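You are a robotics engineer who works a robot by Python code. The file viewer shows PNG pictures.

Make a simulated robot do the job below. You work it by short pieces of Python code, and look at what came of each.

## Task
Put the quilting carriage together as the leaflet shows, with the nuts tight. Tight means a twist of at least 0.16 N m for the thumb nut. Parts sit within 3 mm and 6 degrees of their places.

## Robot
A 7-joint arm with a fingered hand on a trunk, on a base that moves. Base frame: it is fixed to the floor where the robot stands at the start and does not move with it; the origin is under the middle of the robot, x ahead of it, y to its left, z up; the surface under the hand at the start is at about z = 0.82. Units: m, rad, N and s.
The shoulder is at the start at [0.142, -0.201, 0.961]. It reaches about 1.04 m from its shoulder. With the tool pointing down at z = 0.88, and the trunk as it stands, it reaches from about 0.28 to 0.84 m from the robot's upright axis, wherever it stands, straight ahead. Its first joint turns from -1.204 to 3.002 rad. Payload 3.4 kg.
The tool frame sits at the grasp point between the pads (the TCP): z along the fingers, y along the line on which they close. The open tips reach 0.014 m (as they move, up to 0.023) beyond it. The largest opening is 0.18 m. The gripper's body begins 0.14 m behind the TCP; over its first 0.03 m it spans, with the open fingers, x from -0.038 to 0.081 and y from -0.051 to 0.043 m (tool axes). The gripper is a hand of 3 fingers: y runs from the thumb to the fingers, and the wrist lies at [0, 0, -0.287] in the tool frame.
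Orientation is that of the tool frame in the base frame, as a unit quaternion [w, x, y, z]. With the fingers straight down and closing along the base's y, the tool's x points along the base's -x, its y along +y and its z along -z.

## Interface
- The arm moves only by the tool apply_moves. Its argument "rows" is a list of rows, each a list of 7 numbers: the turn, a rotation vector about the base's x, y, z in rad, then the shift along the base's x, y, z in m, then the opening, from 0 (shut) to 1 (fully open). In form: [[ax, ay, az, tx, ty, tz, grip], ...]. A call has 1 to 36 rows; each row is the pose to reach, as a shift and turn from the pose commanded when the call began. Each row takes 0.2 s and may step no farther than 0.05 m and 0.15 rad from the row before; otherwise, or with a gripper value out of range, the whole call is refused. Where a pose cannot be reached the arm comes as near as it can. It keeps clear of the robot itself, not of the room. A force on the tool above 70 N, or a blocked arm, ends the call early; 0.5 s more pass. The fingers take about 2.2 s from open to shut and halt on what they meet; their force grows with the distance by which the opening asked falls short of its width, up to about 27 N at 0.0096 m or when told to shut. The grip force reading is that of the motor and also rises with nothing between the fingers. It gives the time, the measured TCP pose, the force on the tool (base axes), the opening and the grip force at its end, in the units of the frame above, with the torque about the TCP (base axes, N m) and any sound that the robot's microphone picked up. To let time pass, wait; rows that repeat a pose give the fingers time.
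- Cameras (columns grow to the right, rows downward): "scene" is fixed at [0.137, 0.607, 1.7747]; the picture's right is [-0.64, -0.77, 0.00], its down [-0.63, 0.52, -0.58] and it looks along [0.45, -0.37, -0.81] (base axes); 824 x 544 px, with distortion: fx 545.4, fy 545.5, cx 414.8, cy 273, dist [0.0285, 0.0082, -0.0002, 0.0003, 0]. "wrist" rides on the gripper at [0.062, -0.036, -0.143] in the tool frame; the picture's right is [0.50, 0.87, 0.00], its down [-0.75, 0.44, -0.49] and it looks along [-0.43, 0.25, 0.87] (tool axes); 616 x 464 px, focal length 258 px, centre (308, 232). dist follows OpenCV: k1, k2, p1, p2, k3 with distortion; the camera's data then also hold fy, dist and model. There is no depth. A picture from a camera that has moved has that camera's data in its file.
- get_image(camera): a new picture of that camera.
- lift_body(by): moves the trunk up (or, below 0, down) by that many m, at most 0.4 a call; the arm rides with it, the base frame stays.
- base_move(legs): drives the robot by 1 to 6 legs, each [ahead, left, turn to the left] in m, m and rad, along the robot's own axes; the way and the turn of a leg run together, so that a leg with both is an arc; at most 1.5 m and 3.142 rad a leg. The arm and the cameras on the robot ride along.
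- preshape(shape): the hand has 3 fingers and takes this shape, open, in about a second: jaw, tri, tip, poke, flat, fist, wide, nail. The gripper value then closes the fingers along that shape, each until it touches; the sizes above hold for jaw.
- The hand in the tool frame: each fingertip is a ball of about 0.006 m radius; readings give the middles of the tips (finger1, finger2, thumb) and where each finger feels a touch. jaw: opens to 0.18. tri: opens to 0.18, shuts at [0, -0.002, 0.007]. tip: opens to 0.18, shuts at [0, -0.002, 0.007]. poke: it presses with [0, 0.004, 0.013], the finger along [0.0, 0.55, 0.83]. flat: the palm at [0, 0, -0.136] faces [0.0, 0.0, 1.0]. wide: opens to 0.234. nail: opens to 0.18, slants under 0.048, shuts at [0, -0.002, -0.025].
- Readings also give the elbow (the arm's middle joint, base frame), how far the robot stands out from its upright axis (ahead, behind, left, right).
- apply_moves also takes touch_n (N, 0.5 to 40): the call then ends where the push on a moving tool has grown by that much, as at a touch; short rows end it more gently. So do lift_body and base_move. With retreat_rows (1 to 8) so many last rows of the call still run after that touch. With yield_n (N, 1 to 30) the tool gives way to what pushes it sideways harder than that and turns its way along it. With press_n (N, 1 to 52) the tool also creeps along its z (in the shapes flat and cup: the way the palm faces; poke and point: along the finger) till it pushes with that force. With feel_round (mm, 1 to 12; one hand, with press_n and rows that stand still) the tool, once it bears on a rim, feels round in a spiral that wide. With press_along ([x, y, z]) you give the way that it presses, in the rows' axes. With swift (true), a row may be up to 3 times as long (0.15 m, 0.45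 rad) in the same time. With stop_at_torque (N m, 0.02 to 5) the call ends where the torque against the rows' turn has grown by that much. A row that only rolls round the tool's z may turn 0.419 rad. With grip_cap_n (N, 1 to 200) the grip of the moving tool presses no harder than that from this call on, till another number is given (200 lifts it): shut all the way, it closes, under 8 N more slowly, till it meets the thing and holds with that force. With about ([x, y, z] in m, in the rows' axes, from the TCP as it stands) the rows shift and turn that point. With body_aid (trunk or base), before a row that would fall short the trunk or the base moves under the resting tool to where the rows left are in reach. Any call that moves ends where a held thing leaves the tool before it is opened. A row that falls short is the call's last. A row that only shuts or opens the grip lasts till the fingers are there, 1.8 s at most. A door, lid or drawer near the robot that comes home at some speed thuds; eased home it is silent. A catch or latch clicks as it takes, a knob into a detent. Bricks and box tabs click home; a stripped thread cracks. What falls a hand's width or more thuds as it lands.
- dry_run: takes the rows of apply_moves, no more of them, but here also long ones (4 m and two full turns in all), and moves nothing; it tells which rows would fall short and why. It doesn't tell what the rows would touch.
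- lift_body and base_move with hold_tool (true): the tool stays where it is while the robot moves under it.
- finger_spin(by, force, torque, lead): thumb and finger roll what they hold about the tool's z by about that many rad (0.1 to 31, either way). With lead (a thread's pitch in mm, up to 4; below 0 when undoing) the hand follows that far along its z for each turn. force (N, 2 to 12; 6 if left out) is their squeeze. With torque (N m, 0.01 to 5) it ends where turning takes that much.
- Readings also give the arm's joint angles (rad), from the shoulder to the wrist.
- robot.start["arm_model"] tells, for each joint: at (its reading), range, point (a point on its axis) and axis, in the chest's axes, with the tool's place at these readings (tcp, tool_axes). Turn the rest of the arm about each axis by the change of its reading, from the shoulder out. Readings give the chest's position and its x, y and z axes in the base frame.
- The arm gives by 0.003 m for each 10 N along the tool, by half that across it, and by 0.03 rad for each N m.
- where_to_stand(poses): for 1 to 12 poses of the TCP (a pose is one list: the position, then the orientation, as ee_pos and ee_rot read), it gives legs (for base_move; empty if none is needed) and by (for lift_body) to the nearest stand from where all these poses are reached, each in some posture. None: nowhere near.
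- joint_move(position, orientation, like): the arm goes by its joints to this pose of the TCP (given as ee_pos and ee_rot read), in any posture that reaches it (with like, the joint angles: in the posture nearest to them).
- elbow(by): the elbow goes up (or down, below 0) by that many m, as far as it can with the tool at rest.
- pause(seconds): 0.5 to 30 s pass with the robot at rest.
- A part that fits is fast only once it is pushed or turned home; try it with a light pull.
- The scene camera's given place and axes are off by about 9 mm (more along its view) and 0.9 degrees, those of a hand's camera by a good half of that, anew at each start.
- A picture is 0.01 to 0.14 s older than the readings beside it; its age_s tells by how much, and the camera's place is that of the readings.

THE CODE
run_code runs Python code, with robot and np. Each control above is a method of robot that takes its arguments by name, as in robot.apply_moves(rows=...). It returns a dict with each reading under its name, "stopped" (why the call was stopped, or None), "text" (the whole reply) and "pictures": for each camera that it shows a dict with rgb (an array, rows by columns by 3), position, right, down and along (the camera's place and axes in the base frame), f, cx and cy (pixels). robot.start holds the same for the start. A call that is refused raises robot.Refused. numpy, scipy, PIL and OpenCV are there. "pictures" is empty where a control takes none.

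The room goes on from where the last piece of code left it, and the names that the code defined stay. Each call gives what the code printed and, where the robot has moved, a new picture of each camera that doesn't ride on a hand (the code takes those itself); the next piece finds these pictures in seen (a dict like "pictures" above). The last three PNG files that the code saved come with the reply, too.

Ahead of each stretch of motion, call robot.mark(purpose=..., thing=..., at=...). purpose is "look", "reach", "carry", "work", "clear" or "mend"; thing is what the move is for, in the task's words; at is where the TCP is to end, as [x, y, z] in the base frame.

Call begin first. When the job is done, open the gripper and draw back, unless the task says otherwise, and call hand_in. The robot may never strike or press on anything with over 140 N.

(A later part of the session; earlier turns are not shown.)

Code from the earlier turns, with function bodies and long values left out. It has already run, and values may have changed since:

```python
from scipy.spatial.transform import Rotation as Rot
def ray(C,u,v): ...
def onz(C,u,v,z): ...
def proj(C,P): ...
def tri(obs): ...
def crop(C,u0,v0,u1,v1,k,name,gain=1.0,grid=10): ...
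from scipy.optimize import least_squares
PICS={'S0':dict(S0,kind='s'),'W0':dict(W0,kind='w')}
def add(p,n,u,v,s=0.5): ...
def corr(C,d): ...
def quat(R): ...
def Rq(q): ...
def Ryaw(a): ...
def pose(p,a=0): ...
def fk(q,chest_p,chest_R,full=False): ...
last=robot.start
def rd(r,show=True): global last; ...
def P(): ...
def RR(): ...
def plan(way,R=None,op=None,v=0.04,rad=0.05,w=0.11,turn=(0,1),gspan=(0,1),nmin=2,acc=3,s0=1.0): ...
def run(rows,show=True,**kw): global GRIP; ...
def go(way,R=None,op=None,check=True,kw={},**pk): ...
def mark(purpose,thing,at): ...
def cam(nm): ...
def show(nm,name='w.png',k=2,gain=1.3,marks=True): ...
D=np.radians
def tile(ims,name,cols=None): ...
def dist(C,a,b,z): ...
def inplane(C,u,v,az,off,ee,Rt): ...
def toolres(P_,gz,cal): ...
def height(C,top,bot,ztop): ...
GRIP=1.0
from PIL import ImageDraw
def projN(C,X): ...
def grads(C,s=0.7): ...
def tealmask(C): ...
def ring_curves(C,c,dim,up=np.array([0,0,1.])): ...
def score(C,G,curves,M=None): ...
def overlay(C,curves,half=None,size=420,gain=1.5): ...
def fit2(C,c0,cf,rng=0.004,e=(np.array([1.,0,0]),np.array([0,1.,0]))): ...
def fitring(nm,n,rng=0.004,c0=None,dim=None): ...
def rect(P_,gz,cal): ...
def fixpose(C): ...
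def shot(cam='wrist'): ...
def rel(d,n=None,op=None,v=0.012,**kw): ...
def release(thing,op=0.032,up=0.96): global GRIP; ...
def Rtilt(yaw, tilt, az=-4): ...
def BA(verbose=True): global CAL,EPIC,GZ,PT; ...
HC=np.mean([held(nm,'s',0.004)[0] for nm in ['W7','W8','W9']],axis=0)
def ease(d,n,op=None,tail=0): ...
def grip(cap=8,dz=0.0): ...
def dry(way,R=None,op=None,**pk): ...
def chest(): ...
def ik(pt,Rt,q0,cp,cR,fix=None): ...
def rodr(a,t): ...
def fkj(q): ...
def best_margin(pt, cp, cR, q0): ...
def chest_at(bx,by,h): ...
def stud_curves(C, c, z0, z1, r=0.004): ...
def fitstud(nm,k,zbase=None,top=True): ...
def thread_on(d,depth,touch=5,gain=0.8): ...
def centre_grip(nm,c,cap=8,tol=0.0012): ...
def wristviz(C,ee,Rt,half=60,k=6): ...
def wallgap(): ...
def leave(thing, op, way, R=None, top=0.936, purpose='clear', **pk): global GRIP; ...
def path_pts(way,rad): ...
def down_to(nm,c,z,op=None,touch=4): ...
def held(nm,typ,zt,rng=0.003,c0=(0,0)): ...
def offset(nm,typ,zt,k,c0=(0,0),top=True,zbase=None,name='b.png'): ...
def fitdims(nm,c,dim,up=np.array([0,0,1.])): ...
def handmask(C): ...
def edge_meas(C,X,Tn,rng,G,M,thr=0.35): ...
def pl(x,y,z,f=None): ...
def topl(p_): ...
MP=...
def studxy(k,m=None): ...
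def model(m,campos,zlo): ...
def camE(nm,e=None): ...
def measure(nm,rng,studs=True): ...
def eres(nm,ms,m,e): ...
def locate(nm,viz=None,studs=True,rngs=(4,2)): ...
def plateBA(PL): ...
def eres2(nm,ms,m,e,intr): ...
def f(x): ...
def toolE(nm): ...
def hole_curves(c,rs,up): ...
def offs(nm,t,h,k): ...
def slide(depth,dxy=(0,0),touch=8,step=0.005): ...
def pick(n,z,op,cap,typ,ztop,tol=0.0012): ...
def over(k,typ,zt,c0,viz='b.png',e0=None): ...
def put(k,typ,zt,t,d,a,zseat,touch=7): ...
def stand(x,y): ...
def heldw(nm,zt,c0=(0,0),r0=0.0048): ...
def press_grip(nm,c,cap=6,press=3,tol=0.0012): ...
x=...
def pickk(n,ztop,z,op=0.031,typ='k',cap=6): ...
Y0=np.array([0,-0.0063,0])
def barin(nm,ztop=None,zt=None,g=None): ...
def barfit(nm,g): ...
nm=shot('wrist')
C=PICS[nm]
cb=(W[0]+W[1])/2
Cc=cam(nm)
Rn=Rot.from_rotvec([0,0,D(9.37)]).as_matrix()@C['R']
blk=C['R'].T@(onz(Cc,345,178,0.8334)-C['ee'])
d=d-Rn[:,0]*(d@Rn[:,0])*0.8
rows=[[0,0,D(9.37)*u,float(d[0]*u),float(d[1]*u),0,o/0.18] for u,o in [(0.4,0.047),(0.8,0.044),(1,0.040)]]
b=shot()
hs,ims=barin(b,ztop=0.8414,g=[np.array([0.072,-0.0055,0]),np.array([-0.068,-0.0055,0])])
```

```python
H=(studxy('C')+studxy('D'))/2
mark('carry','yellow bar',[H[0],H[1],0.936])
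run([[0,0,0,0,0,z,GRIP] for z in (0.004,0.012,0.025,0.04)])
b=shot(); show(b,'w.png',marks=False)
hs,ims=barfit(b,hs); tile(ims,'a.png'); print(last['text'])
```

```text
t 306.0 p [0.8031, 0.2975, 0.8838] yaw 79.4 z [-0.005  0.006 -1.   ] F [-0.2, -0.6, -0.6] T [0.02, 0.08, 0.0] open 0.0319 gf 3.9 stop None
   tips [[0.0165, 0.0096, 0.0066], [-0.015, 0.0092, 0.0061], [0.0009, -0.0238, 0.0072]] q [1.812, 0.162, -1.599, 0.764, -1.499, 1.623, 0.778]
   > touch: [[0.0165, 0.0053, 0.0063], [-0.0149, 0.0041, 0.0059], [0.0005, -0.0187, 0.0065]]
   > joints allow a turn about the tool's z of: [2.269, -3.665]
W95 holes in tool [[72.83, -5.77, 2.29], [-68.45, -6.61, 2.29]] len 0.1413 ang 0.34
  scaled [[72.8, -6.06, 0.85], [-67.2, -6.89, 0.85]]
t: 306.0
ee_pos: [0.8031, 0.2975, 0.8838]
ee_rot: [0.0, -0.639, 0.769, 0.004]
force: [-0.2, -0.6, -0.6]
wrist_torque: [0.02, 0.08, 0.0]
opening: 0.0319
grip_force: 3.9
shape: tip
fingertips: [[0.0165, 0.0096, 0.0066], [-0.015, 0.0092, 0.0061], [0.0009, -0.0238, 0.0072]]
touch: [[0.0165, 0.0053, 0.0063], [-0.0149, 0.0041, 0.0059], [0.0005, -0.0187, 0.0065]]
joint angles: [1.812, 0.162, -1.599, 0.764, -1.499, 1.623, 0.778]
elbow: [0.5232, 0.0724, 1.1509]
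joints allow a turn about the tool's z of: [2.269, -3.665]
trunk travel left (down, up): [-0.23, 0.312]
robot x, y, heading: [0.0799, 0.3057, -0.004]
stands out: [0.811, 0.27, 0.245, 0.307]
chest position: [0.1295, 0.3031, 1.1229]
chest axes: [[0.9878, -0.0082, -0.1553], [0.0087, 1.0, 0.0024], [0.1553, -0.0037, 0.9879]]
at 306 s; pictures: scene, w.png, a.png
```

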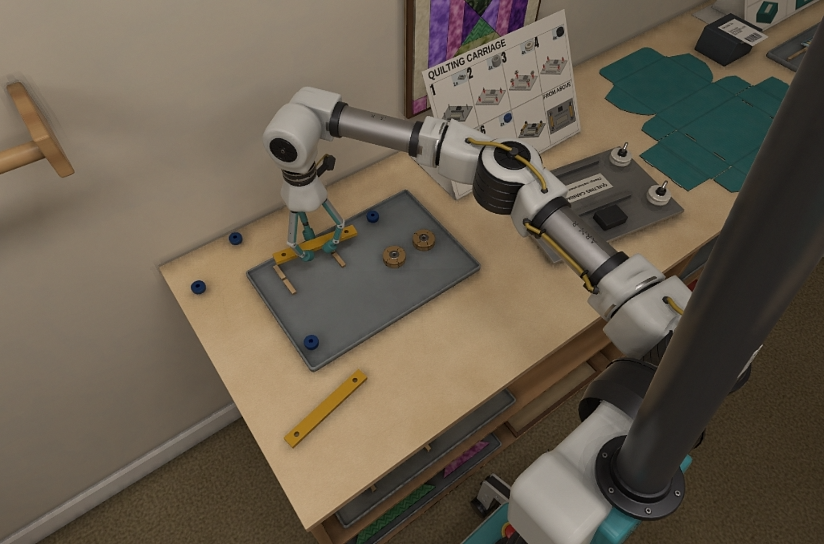

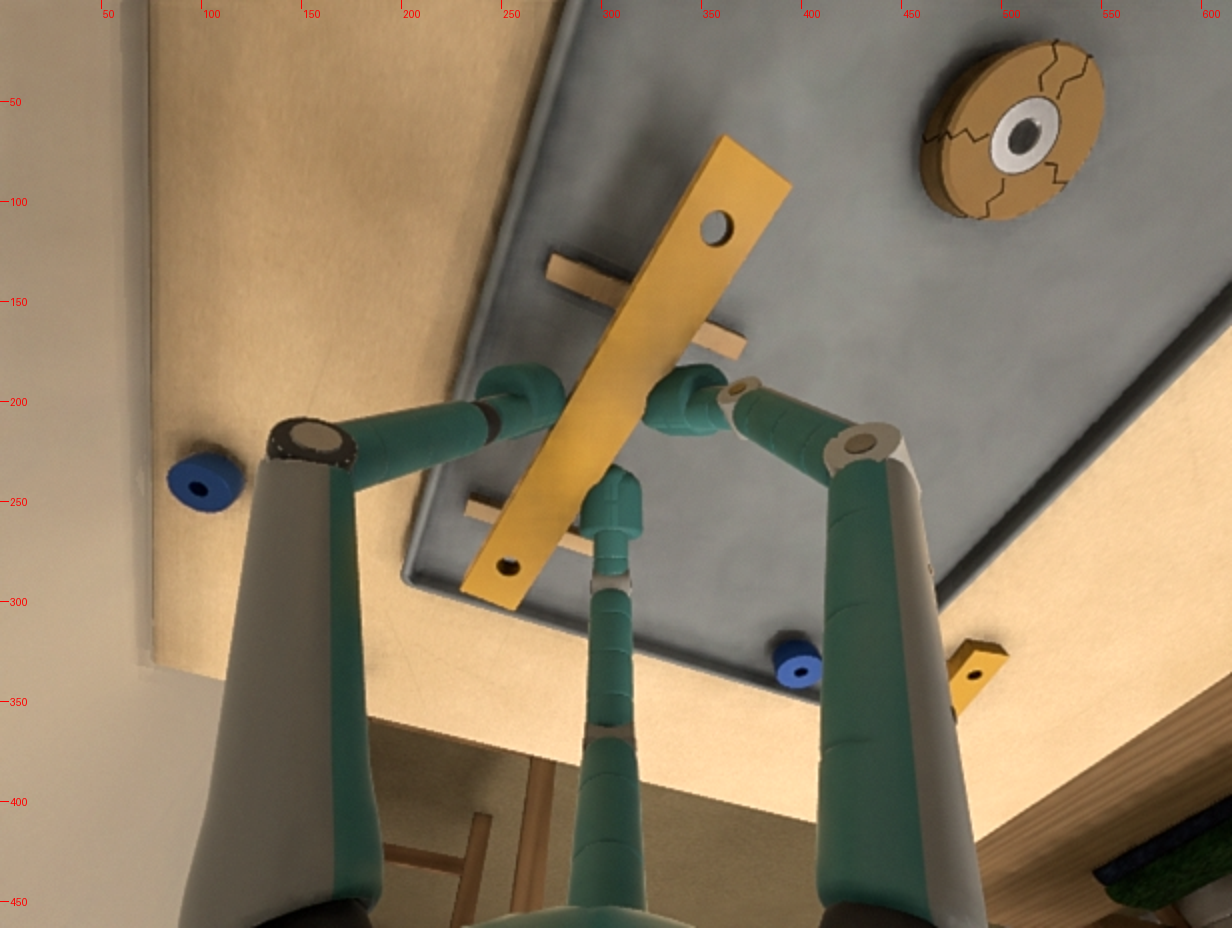

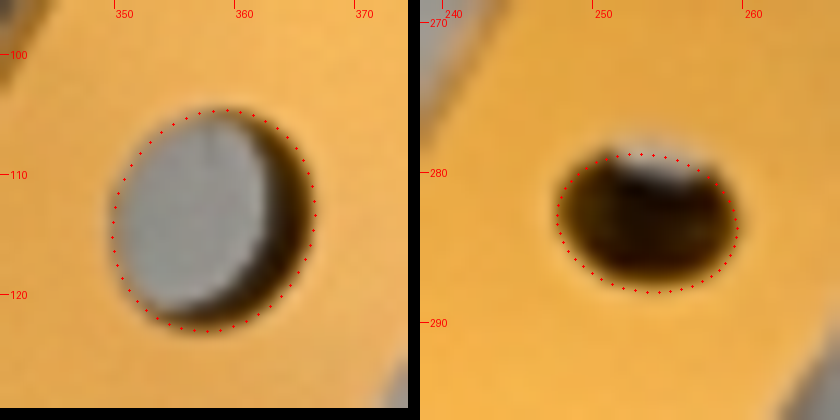

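```python
from scipy.ndimage import map_coordinates
BD=dict(L=0.090,W=0.012,r=0.0047,h=0.07)
def bar_pts(bd):
    S=[]  # point, outward normal (yellow inside), label
    for x in np.r_[np.linspace(-0.086,-0.04,10),np.linspace(0.036,0.086,14)]:
        S.append(([x,bd['W'],0],[0,1,0],'yp')); S.append(([x,-bd['W'],0],[0,-1,0],'ym'))
    for y in np.linspace(-0.009,0.009,7):
        S.append(([bd['L'],y,0],[1,0,0],'xp')); S.append(([-bd['L'],y,0],[-1,0,0],'xm'))
    for s,l in((1,'hp'),(-1,'hm')):
        for a in np.linspace(0,2*np.pi,20,endpoint=False):
            e=np.array([np.cos(a),np.sin(a),0]); S.append((np.array([s*bd['h'],0,0])+bd['r']*e,-e,l))
    return np.array([s[0] for s in S],float),np.array([s[1] for s in S],float),np.array([s[2] for s in S])
def bar_T(x): return x[:3],Rot.from_euler('ZYX',x[3:6]).as_matrix()
def bar_uv(nm,x,Pm):
    c,Rb=bar_T(x); return proj(cam(nm),PICS[nm]['ee']+(PICS[nm]['R']@(c+Pm@Rb.T).T).T)
def bar_meas(nm,x,rng,bd=BD):
    im=PICS[nm]['rgb'].astype(float); Y=im[...,0]-im[...,2]
    Pm,N,lab=bar_pts(bd); uv=bar_uv(nm,x,Pm); Tn=np.cross(N,[0,0,1.]); t=bar_uv(nm,x,Pm+Tn*1e-4)-uv; t/=np.linalg.norm(t,axis=1)[:,None]
    n=np.c_[t[:,1],-t[:,0]]; n*=np.sign(np.sum(n*(bar_uv(nm,x,Pm+N*1e-4)-uv),axis=1))[:,None]
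    s=np.arange(-rng-1,rng+1.01,0.1); out=np.zeros_like(uv); ok=np.zeros(len(uv),bool)
    for i in range(len(uv)):
        pr=np.mean([map_coordinates(Y,((uv[i]+t[i]*k)[None]+s[:,None]*n[i]).T[::-1],order=3,mode='nearest',prefilter=False) for k in(-0.5,0,0.5)],axis=0)
        g=-(pr[20:]-pr[:-20]); j=np.argmax(g); out[i]=uv[i]+n[i]*s[10+j]; ok[i]=0<j<len(g)-1 and g[j]>25
    return out,n,ok
def bar6(nm,x0,viz=None,free=(),prior=(0.003,0.03),rngs=(4,2,1.5)):
    x=np.array(x0,float); bd=dict(BD); x0=np.array(x0,float)
    for rng in rngs:
        q,n,ok=bar_meas(nm,x,rng,bd)
        def res(z):
            b=dict(bd); b.update({k:z[6+i] for i,k in enumerate(free)})
            r=np.sum((bar_uv(nm,z[:6],bar_pts(b)[0])-q)*n,axis=1)[ok]/0.3
            return np.r_[r,(z[2]-x0[2])/prior[0],(z[4]-x0[4])/prior[1],(z[5]-x0[5])/prior[1]]
        s_=least_squares(res,np.r_[x,[bd[k] for k in free]],loss='soft_l1',x_scale=0.001); x=s_.x[:6]; bd.update({k:s_.x[6+i] for i,k in enumerate(free)})
    r=s_.fun[:-3]*0.3; lab=bar_pts(bd)[2][ok]
    c,Rb=bar_T(x); hs=[c+Rb@np.array([s*BD['h'],0,0]) for s in(1,-1)]
    print(nm,'bar c',np.round(x[:3]*1000,2),'ypr',np.round(np.degrees(x[3:]),2),'n',ok.sum(),'med',round(np.median(abs(r)),2),{l:round(float(np.mean(r[lab==l])),2) for l in sorted(set(lab))},{k:round(bd[k],5) for k in free},'holes',np.round(np.array(hs)*1000,2).tolist())
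    if viz:
        I=crop(PICS[nm],215,40,415,320,4,None,1.2,0); dd=ImageDraw.Draw(I)
        for u in bar_uv(nm,x,bar_pts(bd)[0]):
            X,Yy=(u-[215,40]+0.5)*4; dd.ellipse([X-1,Yy-1,X+1,Yy+1],fill=(255,0,0))
        I.save(viz)
    return x,hs,bd
x,hs_,bd=bar6('W92',[0.002,-0.009,0.0027,D(-9.37),0,0],free=('L','W','r'),prior=(0.0005,0.003))
x,hs_,bd2=bar6('W94',[0.003,-0.0065,0.0023,0,0,0],free=('L','W','r'),prior=(0.0005,0.003),viz='a.png')
for k in('L','W','r'): BD[k]=(bd[k]+bd2[k])/2
x,hs_,_=bar6('W94',[0.003,-0.0065,0.0023,0,0,0])
xb,hs,_=bar6(b,x,viz='b.png')
```

```text
Traceback (most recent call last):
  File "code99", line 43, in <module>
    x,hs_,bd=bar6('W92',[0.002,-0.009,0.0027,D(-9.37),0,0],free=('L','W','r'),prior=(0.0005,0.003))
             ~~~~^^^^^^^^^^^^^^^^^^^^^^^^^^^^^^^^^^^^^^^^^^^^^^^^^^^^^^^^^^^^^^^^^^^^^^^^^^^^^^^^^^
  File "code99", line 28, in bar6
    q,n,ok=bar_meas(nm,x,rng,bd)
           ~~~~~~~~^^^^^^^^^^^^^
  File "code99", line 19, in bar_meas
    n=np.c_[t[:,1],-t[:,0]]; n*=np.sign(np.sum(n*(bar_uv(nm,x,Pm+N*1e-4)-uv),axis=1))[:,None]
                                               ~^^~~~~~~~~~~~~~~~~~~~~~~~~~~
ValueError: operands could not be broadcast together with shapes (2,2) (2,102)
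at 306 s; pictures: none, as the robot has not moved
```

```python
def bar_uv(nm,x,Pm):
    c,Rb=bar_T(x); return np.asarray(proj(cam(nm),PICS[nm]['ee']+(PICS[nm]['R']@(c+Pm@Rb.T).T).T)).T
x,hs_,bd=bar6('W92',[0.002,-0.009,0.0027,D(-9.37),0,0],free=('L','W','r'),prior=(0.0005,0.003))
x,hs_,bd2=bar6('W94',[0.003,-0.0065,0.0023,0,0,0],free=('L','W','r'),prior=(0.0005,0.003),viz='a.png')
for k in('L','W','r'): BD[k]=(bd[k]+bd2[k])/2
x,hs_,_=bar6('W94',[0.003,-0.0065,0.0023,0,0,0])
xb,hs,_=bar6(b,x,viz='b.png')
```

```text
W92 bar c [ 2.04 -9.13  2.7 ] ypr [-9.37  0.13  0.  ] n 102 med 0.11 {np.str_('hm'): -0.28, np.str_('hp'): 0.14, np.str_('xm'): 0.04, np.str_('xp'): -0.01, np.str_('ym'): -0.03, np.str_('yp'): 0.01} {'L': np.float64(0.08993), 'W': np.float64(0.01208), 'r': np.float64(0.00443)} holes [[71.11, -20.53, 2.54], [-67.02, 2.27, 2.85]]
W94 bar c [ 3.18 -6.75  2.08] ypr [-0.25  0.18  0.  ] n 102 med 0.1 {np.str_('hm'): -0.18, np.str_('hp'): 0.13, np.str_('xm'): 0.05, np.str_('xp'): -0.02, np.str_('ym'): -0.05, np.str_('yp'): 0.06} {'L': np.float64(0.08992), 'W': np.float64(0.01214), 'r': np.float64(0.00442)} holes [[73.18, -7.05, 1.87], [-66.82, -6.44, 2.3]]
W94 bar c [ 3.13 -6.78  1.9 ] ypr [-0.28  0.33 -0.01] n 102 med 0.1 {np.str_('hm'): -0.18, np.str_('hp'): 0.1, np.str_('xm'): 0.03, np.str_('xp'): 0.04, np.str_('ym'): -0.07, np.str_('yp'): 0.05} {} holes [[73.13, -7.12, 1.5], [-66.86, -6.43, 2.31]]
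W95 bar c [ 2.68 -6.64  3.13] ypr [ 0.57 -1.34 -2.46] n 97 med 0.21 {np.str_('hm'): -0.11, np.str_('hp'): 0.11, np.str_('xm'): -0.4, np.str_('xp'): 0.15, np.str_('ym'): -0.49, np.str_('yp'): -0.01} {} holes [[72.66, -5.94, 4.76], [-67.29, -7.34, 1.5]]
at 306 s; pictures: a.png, b.png
```

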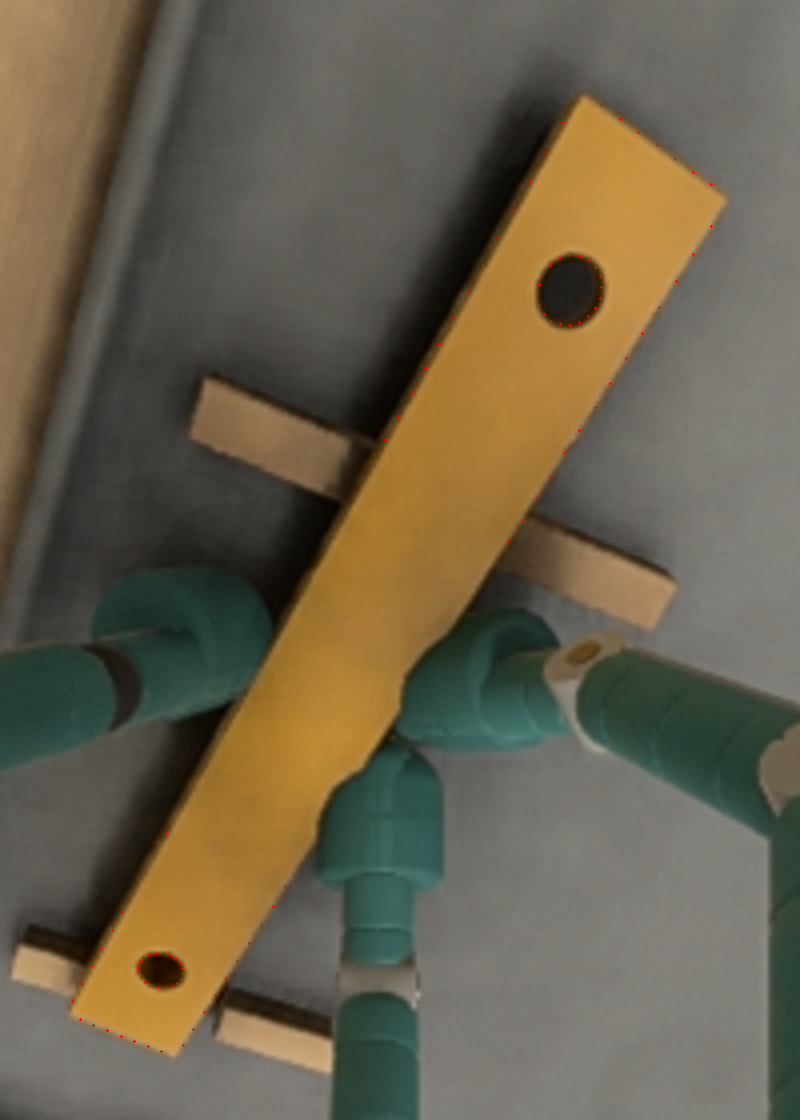

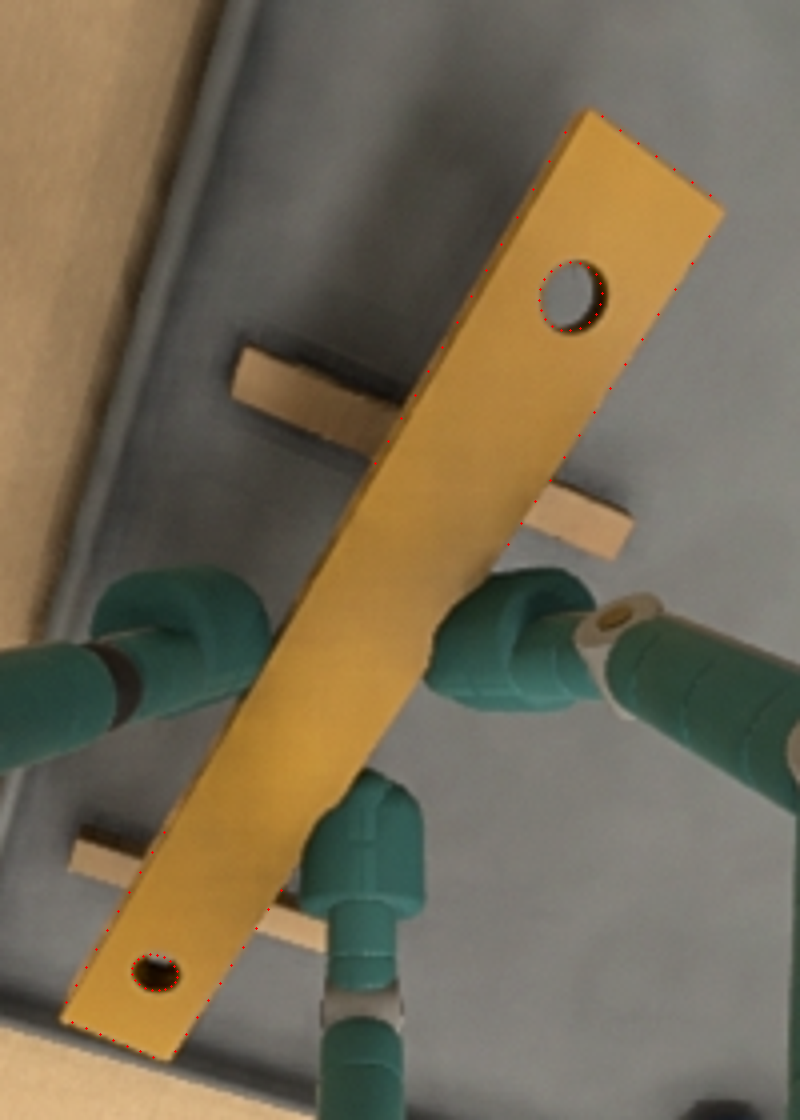

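```python
_bar_meas=bar_meas
def bar_meas(nm,x,rng,bd=BD):
    q,n,ok=_bar_meas(nm,x,rng,bd); return q,n,ok&(bar_pts(bd)[2]!='ym')
xb,hs,_=bar6(b,x)
yawT=np.degrees(MP['th']+xb[3]); RT=Ryaw(D(yawT)); H=(studxy('C')+studxy('D'))/2; Ht=H-(RT@xb[:3])[:2]
p=P(); way=[p+[-0.012,-0.012,0.045],[0.63,0.10,0.95],[Ht[0]+0.02,Ht[1]+0.06,0.948],[Ht[0],Ht[1],0.934]]
print(yawT,Ht,dry(way,RT,rad=[0.02,0.1,0.04],turn=(0.05,0.9)))
mark('carry','yellow bar',way[-1])
go(way,RT,rad=[0.02,0.1,0.04],turn=(0.05,0.9))
a=shot(); show(a,'w.png',marks=False)
```

```text
W95 bar c [ 2.83 -6.25  3.68] ypr [ 0.72 -1.91  0.93] n 74 med 0.12 {np.str_('hm'): -0.11, np.str_('hp'): 0.22, np.str_('xm'): -0.23, np.str_('xp'): -0.02, np.str_('yp'): 0.05} {} holes [[72.78, -5.38, 6.02], [-67.13, -7.13, 1.35]]
-13.822676002007613 [ 0.516  -0.4168] (23, 'every row is in reach')
t 311.4 p [0.5149, -0.4179, 0.9327] yaw -13.6 z [-0.009 -0.007 -1.   ] F [1.0, -0.8, -1.0] T [0.02, -0.04, -0.03] open 0.0306 gf 0.6 stop None
   tips [[0.0174, 0.0101, 0.0071], [-0.0166, 0.0103, 0.0071], [0.0003, -0.0242, 0.0084]] q [1.897, 1.503, -1.435, 1.044, -1.738, 1.847, 1.316]
   > touch: [[0.0181, 0.0044, 0.0073], [-0.0162, 0.0041, 0.0068], [0.0, -0.0182, 0.0076]]
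   > joints allow a turn about the tool's z of: [1.571, -4.189]
at 311 s; pictures: scene, w.png
```

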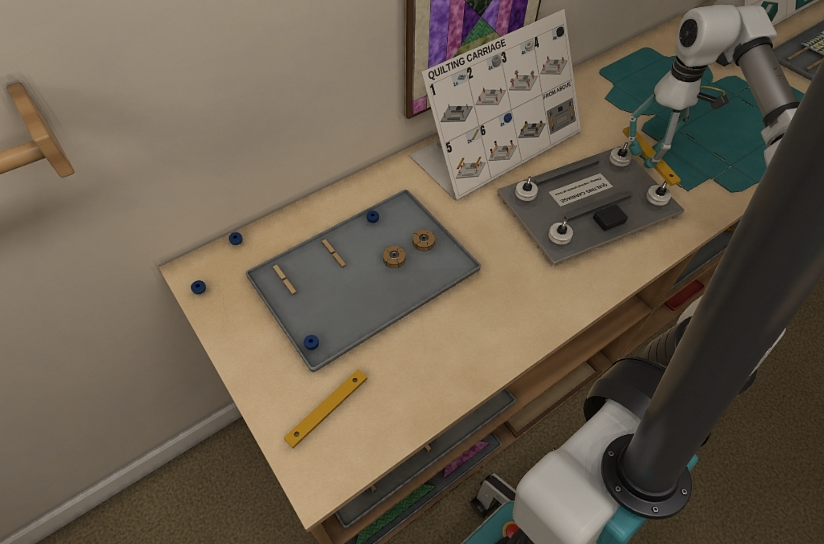

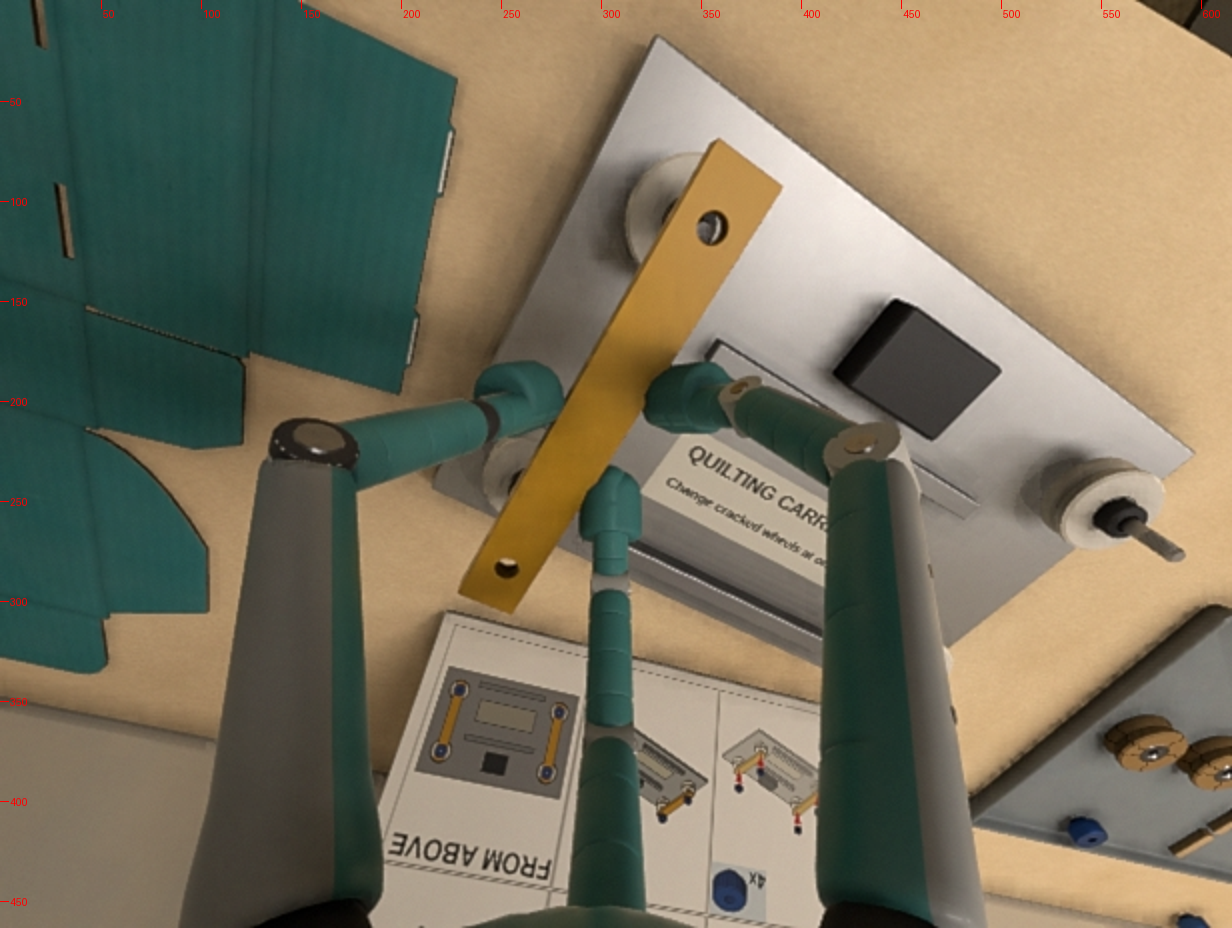

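```python
PICS[a]['hold']=22
o=locate(a,'a.png'); print(np.round(o[0]*1000,1),o[1:])
xb,hs,_=bar6(a,xb,viz='b.png',prior=(0.004,0.06))
def baroff(nm,x,ks):
    ee,Rt=toolE(nm); c,Rb=bar_T(x); out=[]
    for s,k in zip((1,-1),ks):
        hb=ee+Rt@(c+Rb@np.array([s*0.07,0,0.008])); out.append(np.r_[studxy(k),MP['zt']]-hb)
    out=np.array(out); v=studxy(ks[0])-studxy(ks[1]); w=v-(out[0]-out[1])[:2]
    dyaw=np.arctan2(w[0]*v[1]-w[1]*v[0],w@v)
    print(nm,'hole->stud mm',np.round(out*1000,2).tolist(),'mean',np.round(out.mean(0)*1000,2),'dyaw',round(np.degrees(dyaw),2),'ee',ee,'tool z',np.round(Rt[:,2],4)); return out,dyaw
off,dyaw=baroff(a,xb,'DC')
```

```text
[ 0.9  0.5 -0.3  1.6  3.4  3.1] (278, 0.12549977794979103, {'ef': 39, 'en': 90, 'el': 34, 'er': 57, 'l0': 13, 'l1': 27, 'l3': 5})
W96 bar c [ 2.71 -6.32  6.62] ypr [ 0.96 -5.7   3.61] n 61 med 0.11 {np.str_('hm'): 0.0, np.str_('hp'): 0.26, np.str_('xp'): 0.06, np.str_('yp'): 0.11} {} holes [[72.35, -5.15, 13.57], [-66.94, -7.49, -0.33]]
W96 hole->stud mm [[1.44, 1.46, -11.21], [1.85, 1.45, -23.31]] mean [  1.64   1.45 -17.26] dyaw 0.04 ee [ 0.5138 -0.4174  0.9341] tool z [-0.014  -0.0026 -0.9999]
at 311 s; pictures: a.png, b.png
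```

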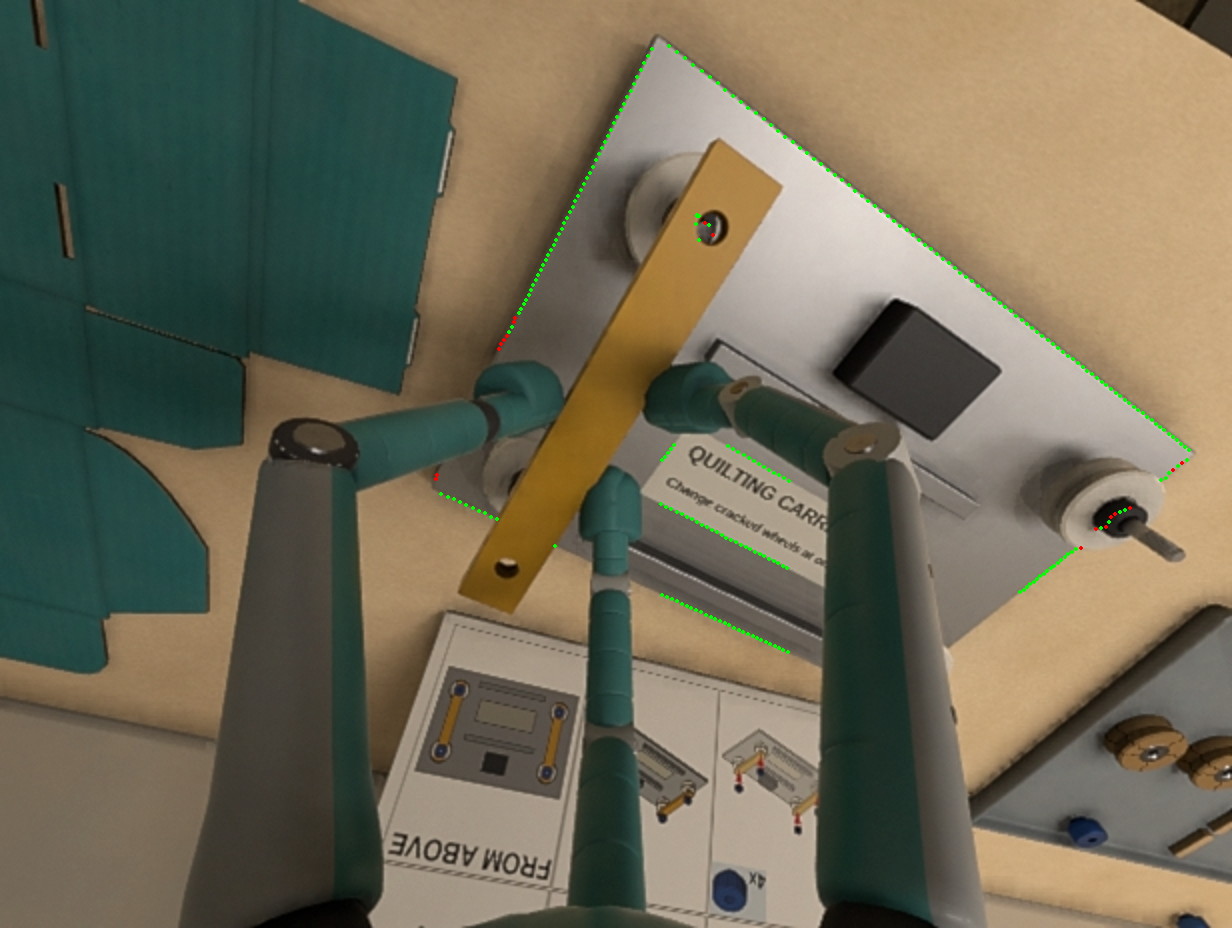

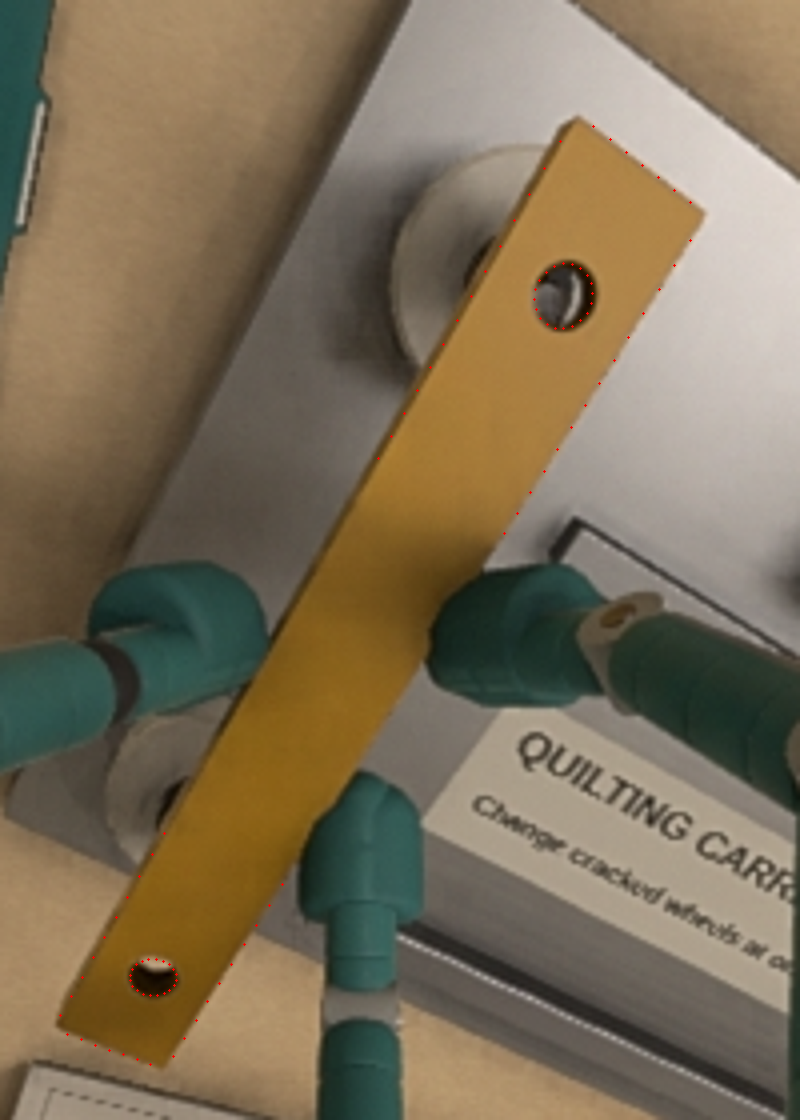

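```python
m=off[0]
dx,dy=float(m[0]*0.85),float(m[1]*0.85)
rows=[[0,0,0,dx*0.6,dy*0.6,-0.003,GRIP],[0,0,0,dx,dy,-0.007,GRIP]]
run(rows)
a2=shot(); PICS[a2]['hold']=22; PICS[a2]['e']=PICS[a]['e'].copy()
o=locate(a2,'a.png',studs=False); print(np.round(o[0]*1000,1),o[1:])
xb2,hs,_=bar6(a2,xb,prior=(0.004,0.06)); off,dyaw=baroff(a2,xb2,'DC')
crop(PICS[a2],325,85,385,145,12,'b.png',1.3,5)
```

```text
t 312.7 p [0.5158, -0.4168, 0.9268] yaw -13.6 z [-0.011 -0.005 -1.   ] F [0.9, 0.7, -1.1] T [0.03, 0.0, 0.02] open 0.0306 gf 0.6 stop None
   tips [[0.0174, 0.0101, 0.0071], [-0.0166, 0.0103, 0.0071], [0.0003, -0.0242, 0.0084]] q [1.883, 1.503, -1.44, 1.045, -1.726, 1.831, 1.321]
   > touch: [[0.0183, 0.0047, 0.0074], [-0.0157, 0.0039, 0.0068], [-0.0002, -0.0192, 0.0076]]
   > joints allow a turn about the tool's z of: [1.571, -4.189]
[ 0.8 -0.4 -0.9 -0.3  1.2  2.8] (271, 0.12033900172599572, {'ef': 39, 'en': 90, 'el': 38, 'er': 58, 'l0': 13, 'l1': 26, 'l3': 7})
W97 bar c [ 2.59 -6.43  6.5 ] ypr [ 0.9  -5.44  2.07] n 63 med 0.11 {np.str_('hm'): 0.06, np.str_('hp'): 0.31, np.str_('xp'): 0.05, np.str_('yp'): 0.11} {} holes [[72.26, -5.34, 13.14], [-67.09, -7.53, -0.15]]
W97 hole->stud mm [[0.65, 0.45, -4.33], [1.03, 0.36, -16.23]] mean [  0.84   0.41 -10.28] dyaw 0.0 ee [ 0.5144 -0.4164  0.927 ] tool z [-0.0115 -0.0048 -0.9999]
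at 313 s; pictures: scene, a.png, b.png
```

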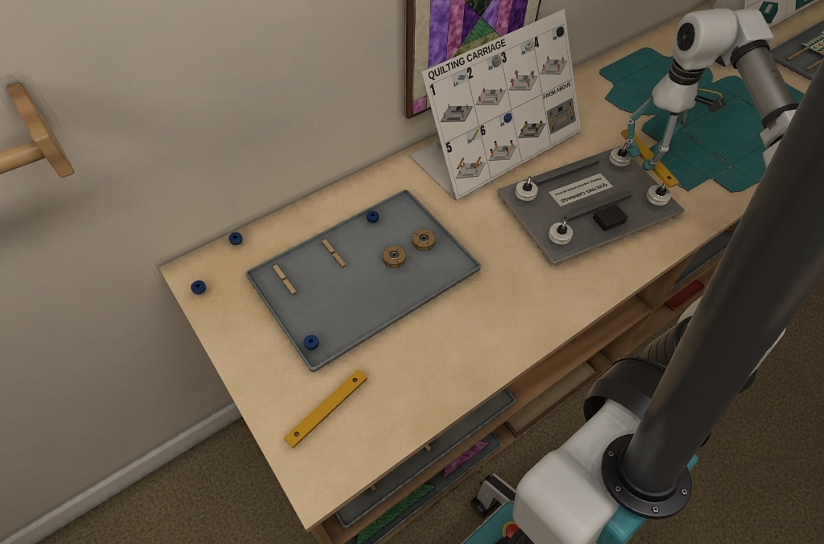

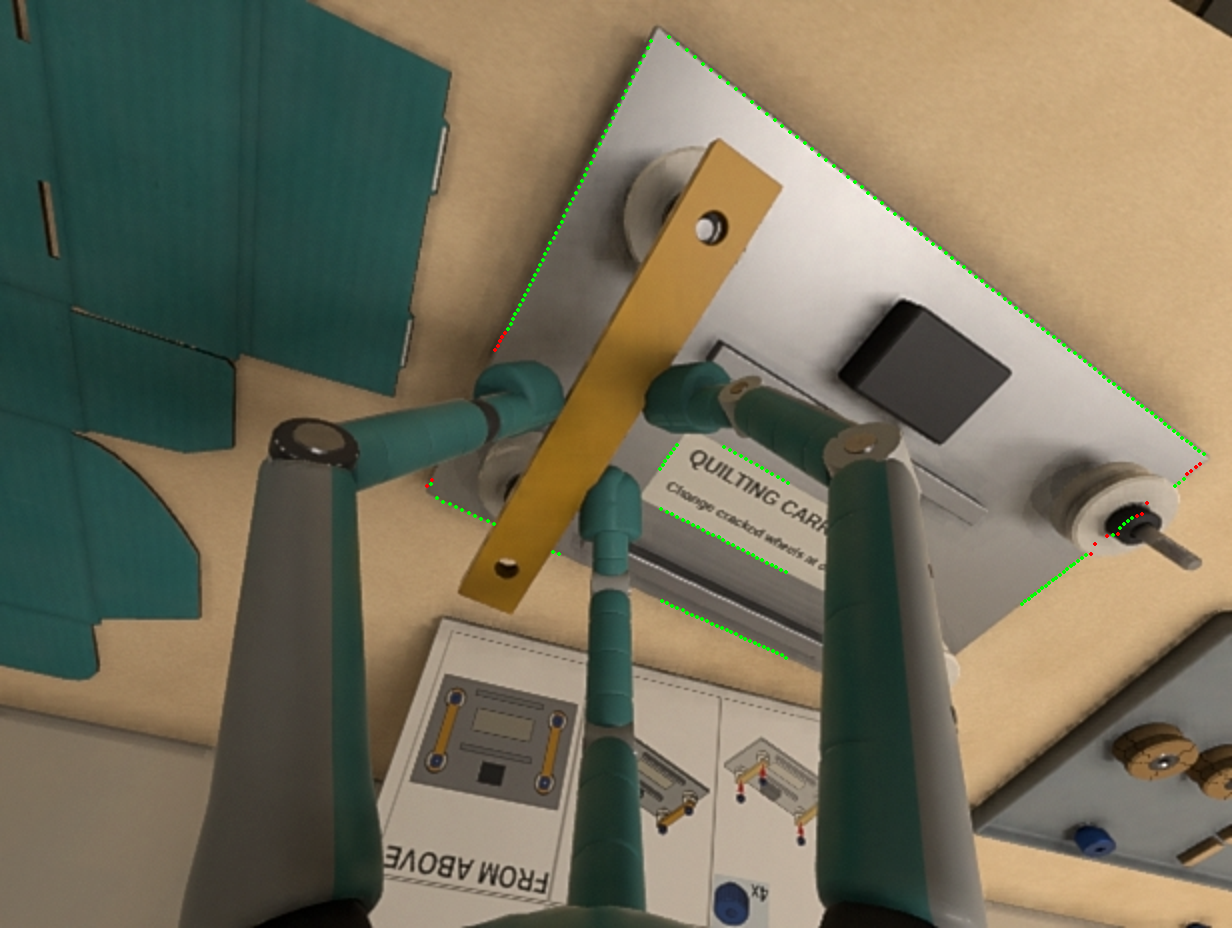

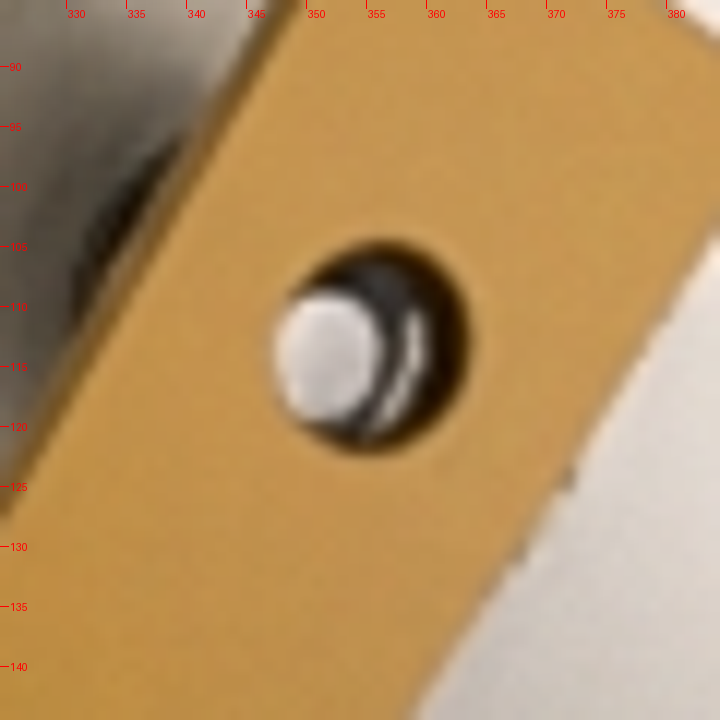

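```python
m=off.mean(0); dx,dy=float(m[0]*0.8),float(m[1]*0.8)
rows=[[0,0,0,dx,dy,z,GRIP] for z in (-0.001,-0.004,-0.008,-0.012,-0.016,-0.019,-0.022)]
run(rows,touch_n=4)
a3=shot(); PICS[a3]['hold']=22; PICS[a3]['e']=PICS[a2]['e'].copy()
o=locate(a3,None,studs=False); print(np.round(o[0]*1000,1),o[1:])
xb3,hs,_=bar6(a3,xb2,prior=(0.006,0.1),viz='b.png',rngs=(6,3,1.5)); off,dyaw=baroff(a3,xb3,'DC')
tile([crop(PICS[a3],330,88,380,138,8,None,1.3,5),crop(PICS[a3],228,258,278,308,8,None,1.6,5)],'a.png')
```

```text
t 314.5 p [0.5164, -0.4172, 0.9058] yaw -13.6 z [-0.013 -0.007 -1.   ] F [-0.7, -0.6, -0.5] T [0.03, -0.01, 0.03] open 0.0306 gf 0.6 stop None
   tips [[0.0174, 0.0101, 0.0071], [-0.0166, 0.0103, 0.0071], [0.0008, -0.0252, 0.0085]] q [1.84, 1.513, -1.457, 1.059, -1.696, 1.778, 1.332]
   > touch: [[0.0179, 0.0051, 0.0069], [-0.0158, 0.0033, 0.0068], [0.0002, -0.0201, 0.0079]]
   > joints allow a turn about the tool's z of: [1.571, -4.189]
[ 2.8 -2.1 -1.5 -2.8 -0.4 -0. ] (266, 0.11362932941322487, {'ef': 39, 'en': 84, 'el': 35, 'er': 58, 'l0': 16, 'l1': 24, 'l3': 10})
W98 bar c [ 3.28 -6.22  7.26] ypr [ 1.21 -6.89  4.72] n 59 med 0.12 {np.str_('hm'): -0.02, np.str_('hp'): 0.23, np.str_('xp'): 0.06, np.str_('yp'): 0.09} {} holes [[72.76, -4.76, 15.65], [-66.2, -7.69, -1.13]]
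W98 hole->stud mm [[-0.29, -0.61, 18.75], [0.61, -0.16, 3.08]] mean [ 0.16 -0.38 10.92] dyaw 0.27 ee [ 0.5156 -0.4155  0.9065] tool z [-0.0099 -0.0059 -0.9999]
at 315 s; pictures: scene, b.png, a.png
```

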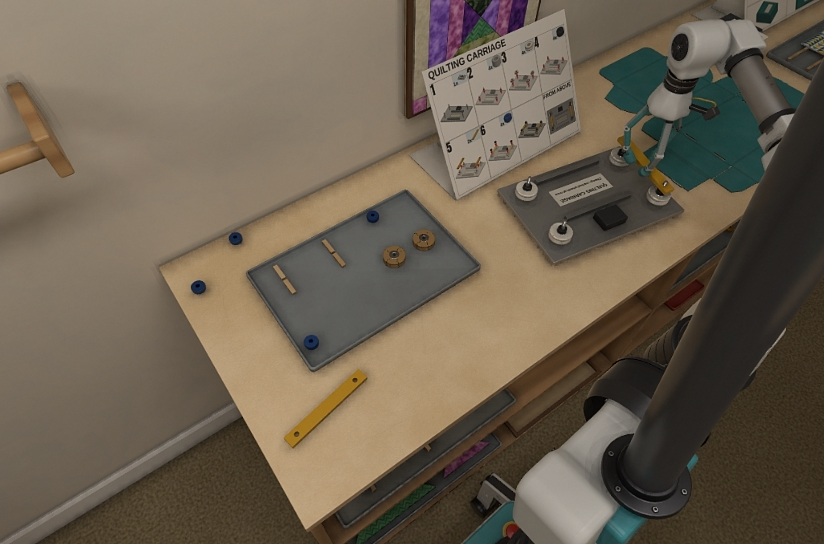

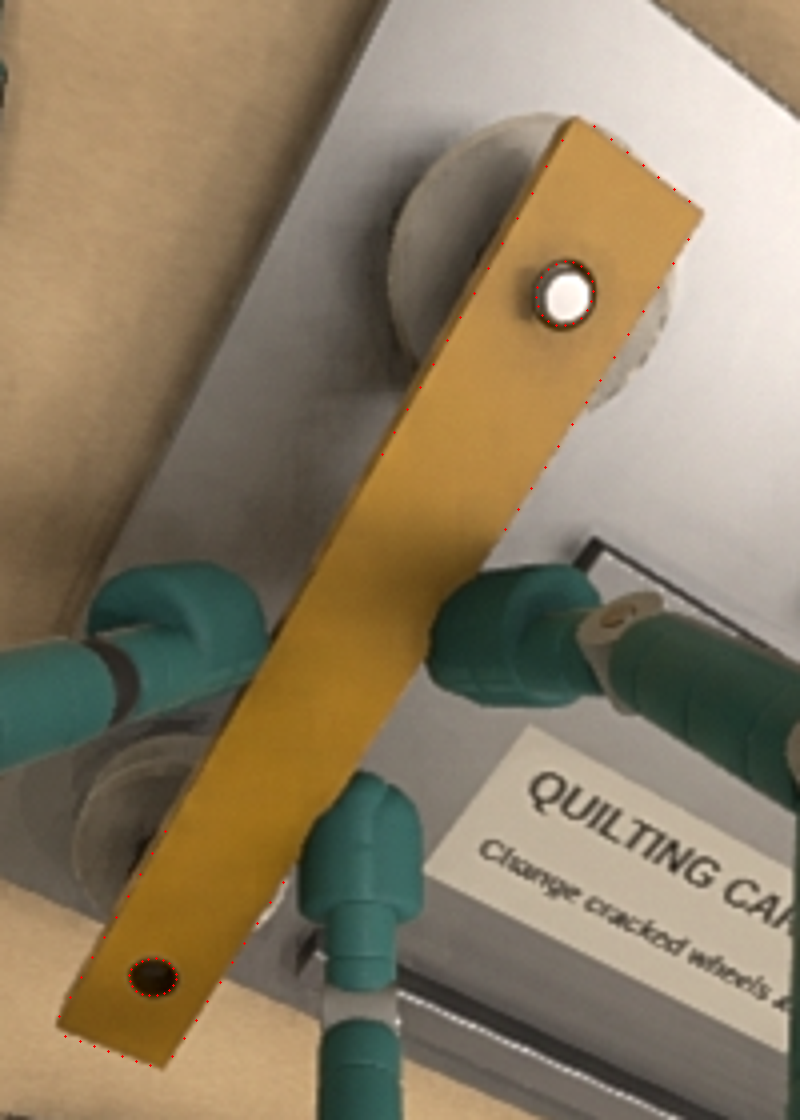

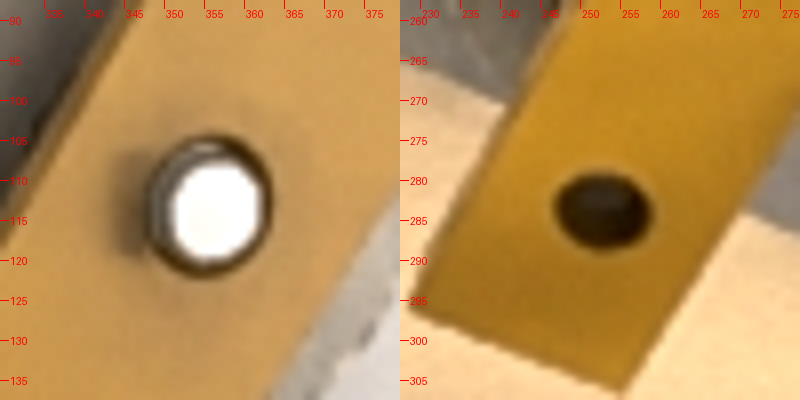

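```python
slide(0.019,touch=5)
a4=shot(); PICS[a4]['hold']=22; PICS[a4]['e']=PICS[a3]['e'].copy()
o=locate(a4,None,studs=False); print(np.round(o[0]*1000,1),o[1:])
x0=xb3.copy(); x0[2]=0.005; x0[4]=0; x0[5]=0
xb4,hs,_=bar6(a4,x0,prior=(0.006,0.1),viz='b.png',rngs=(6,3,1.5)); off,dyaw=baroff(a4,xb4,'DC')
s=shot('scene'); crop(PICS[s],590,110,710,230,8,'a.png',1.2,0)
```

```text
t 315.8 p [0.5176, -0.4154, 0.8859] yaw -13.6 z [-0.011 -0.007 -1.   ] F [-1.0, -2.9, 1.2] T [-0.03, 0.02, 0.01] open 0.0304 gf 0.1 stop None
   tips [[0.0174, 0.0101, 0.0071], [-0.0166, 0.0103, 0.0071], [0.0008, -0.0252, 0.0085]] q [1.799, 1.522, -1.473, 1.072, -1.67, 1.73, 1.34]
   > touch: [[0.0182, 0.0034, 0.0069], -, [0.0006, -0.0196, 0.0079]]
   > joints allow a turn about the tool's z of: [1.571, -4.189]
[ 1.2 -2.  -2.  -2.3 -0.7 -1.6] (254, 0.11432677242651376, {'ef': 42, 'en': 73, 'el': 38, 'er': 53, 'l0': 14, 'l1': 23, 'l3': 11})
W99 bar c [ 2.93 -7.09  3.63] ypr [ 1.27 -1.6   3.38] n 49 med 0.13 {np.str_('hm'): 0.24, np.str_('hp'): 0.57, np.str_('xp'): 0.05, np.str_('yp'): 0.04} {} holes [[72.89, -5.53, 5.59], [-67.02, -8.64, 1.67]]
W99 hole->stud mm [[0.56, -0.8, 27.15], [0.72, 0.14, 24.2]] mean [ 0.64 -0.33 25.67] dyaw 0.39 ee [ 0.5156 -0.4151  0.8882] tool z [-0.0089 -0.0065 -0.9999]
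at 316 s; pictures: scene, b.png, a.png
```

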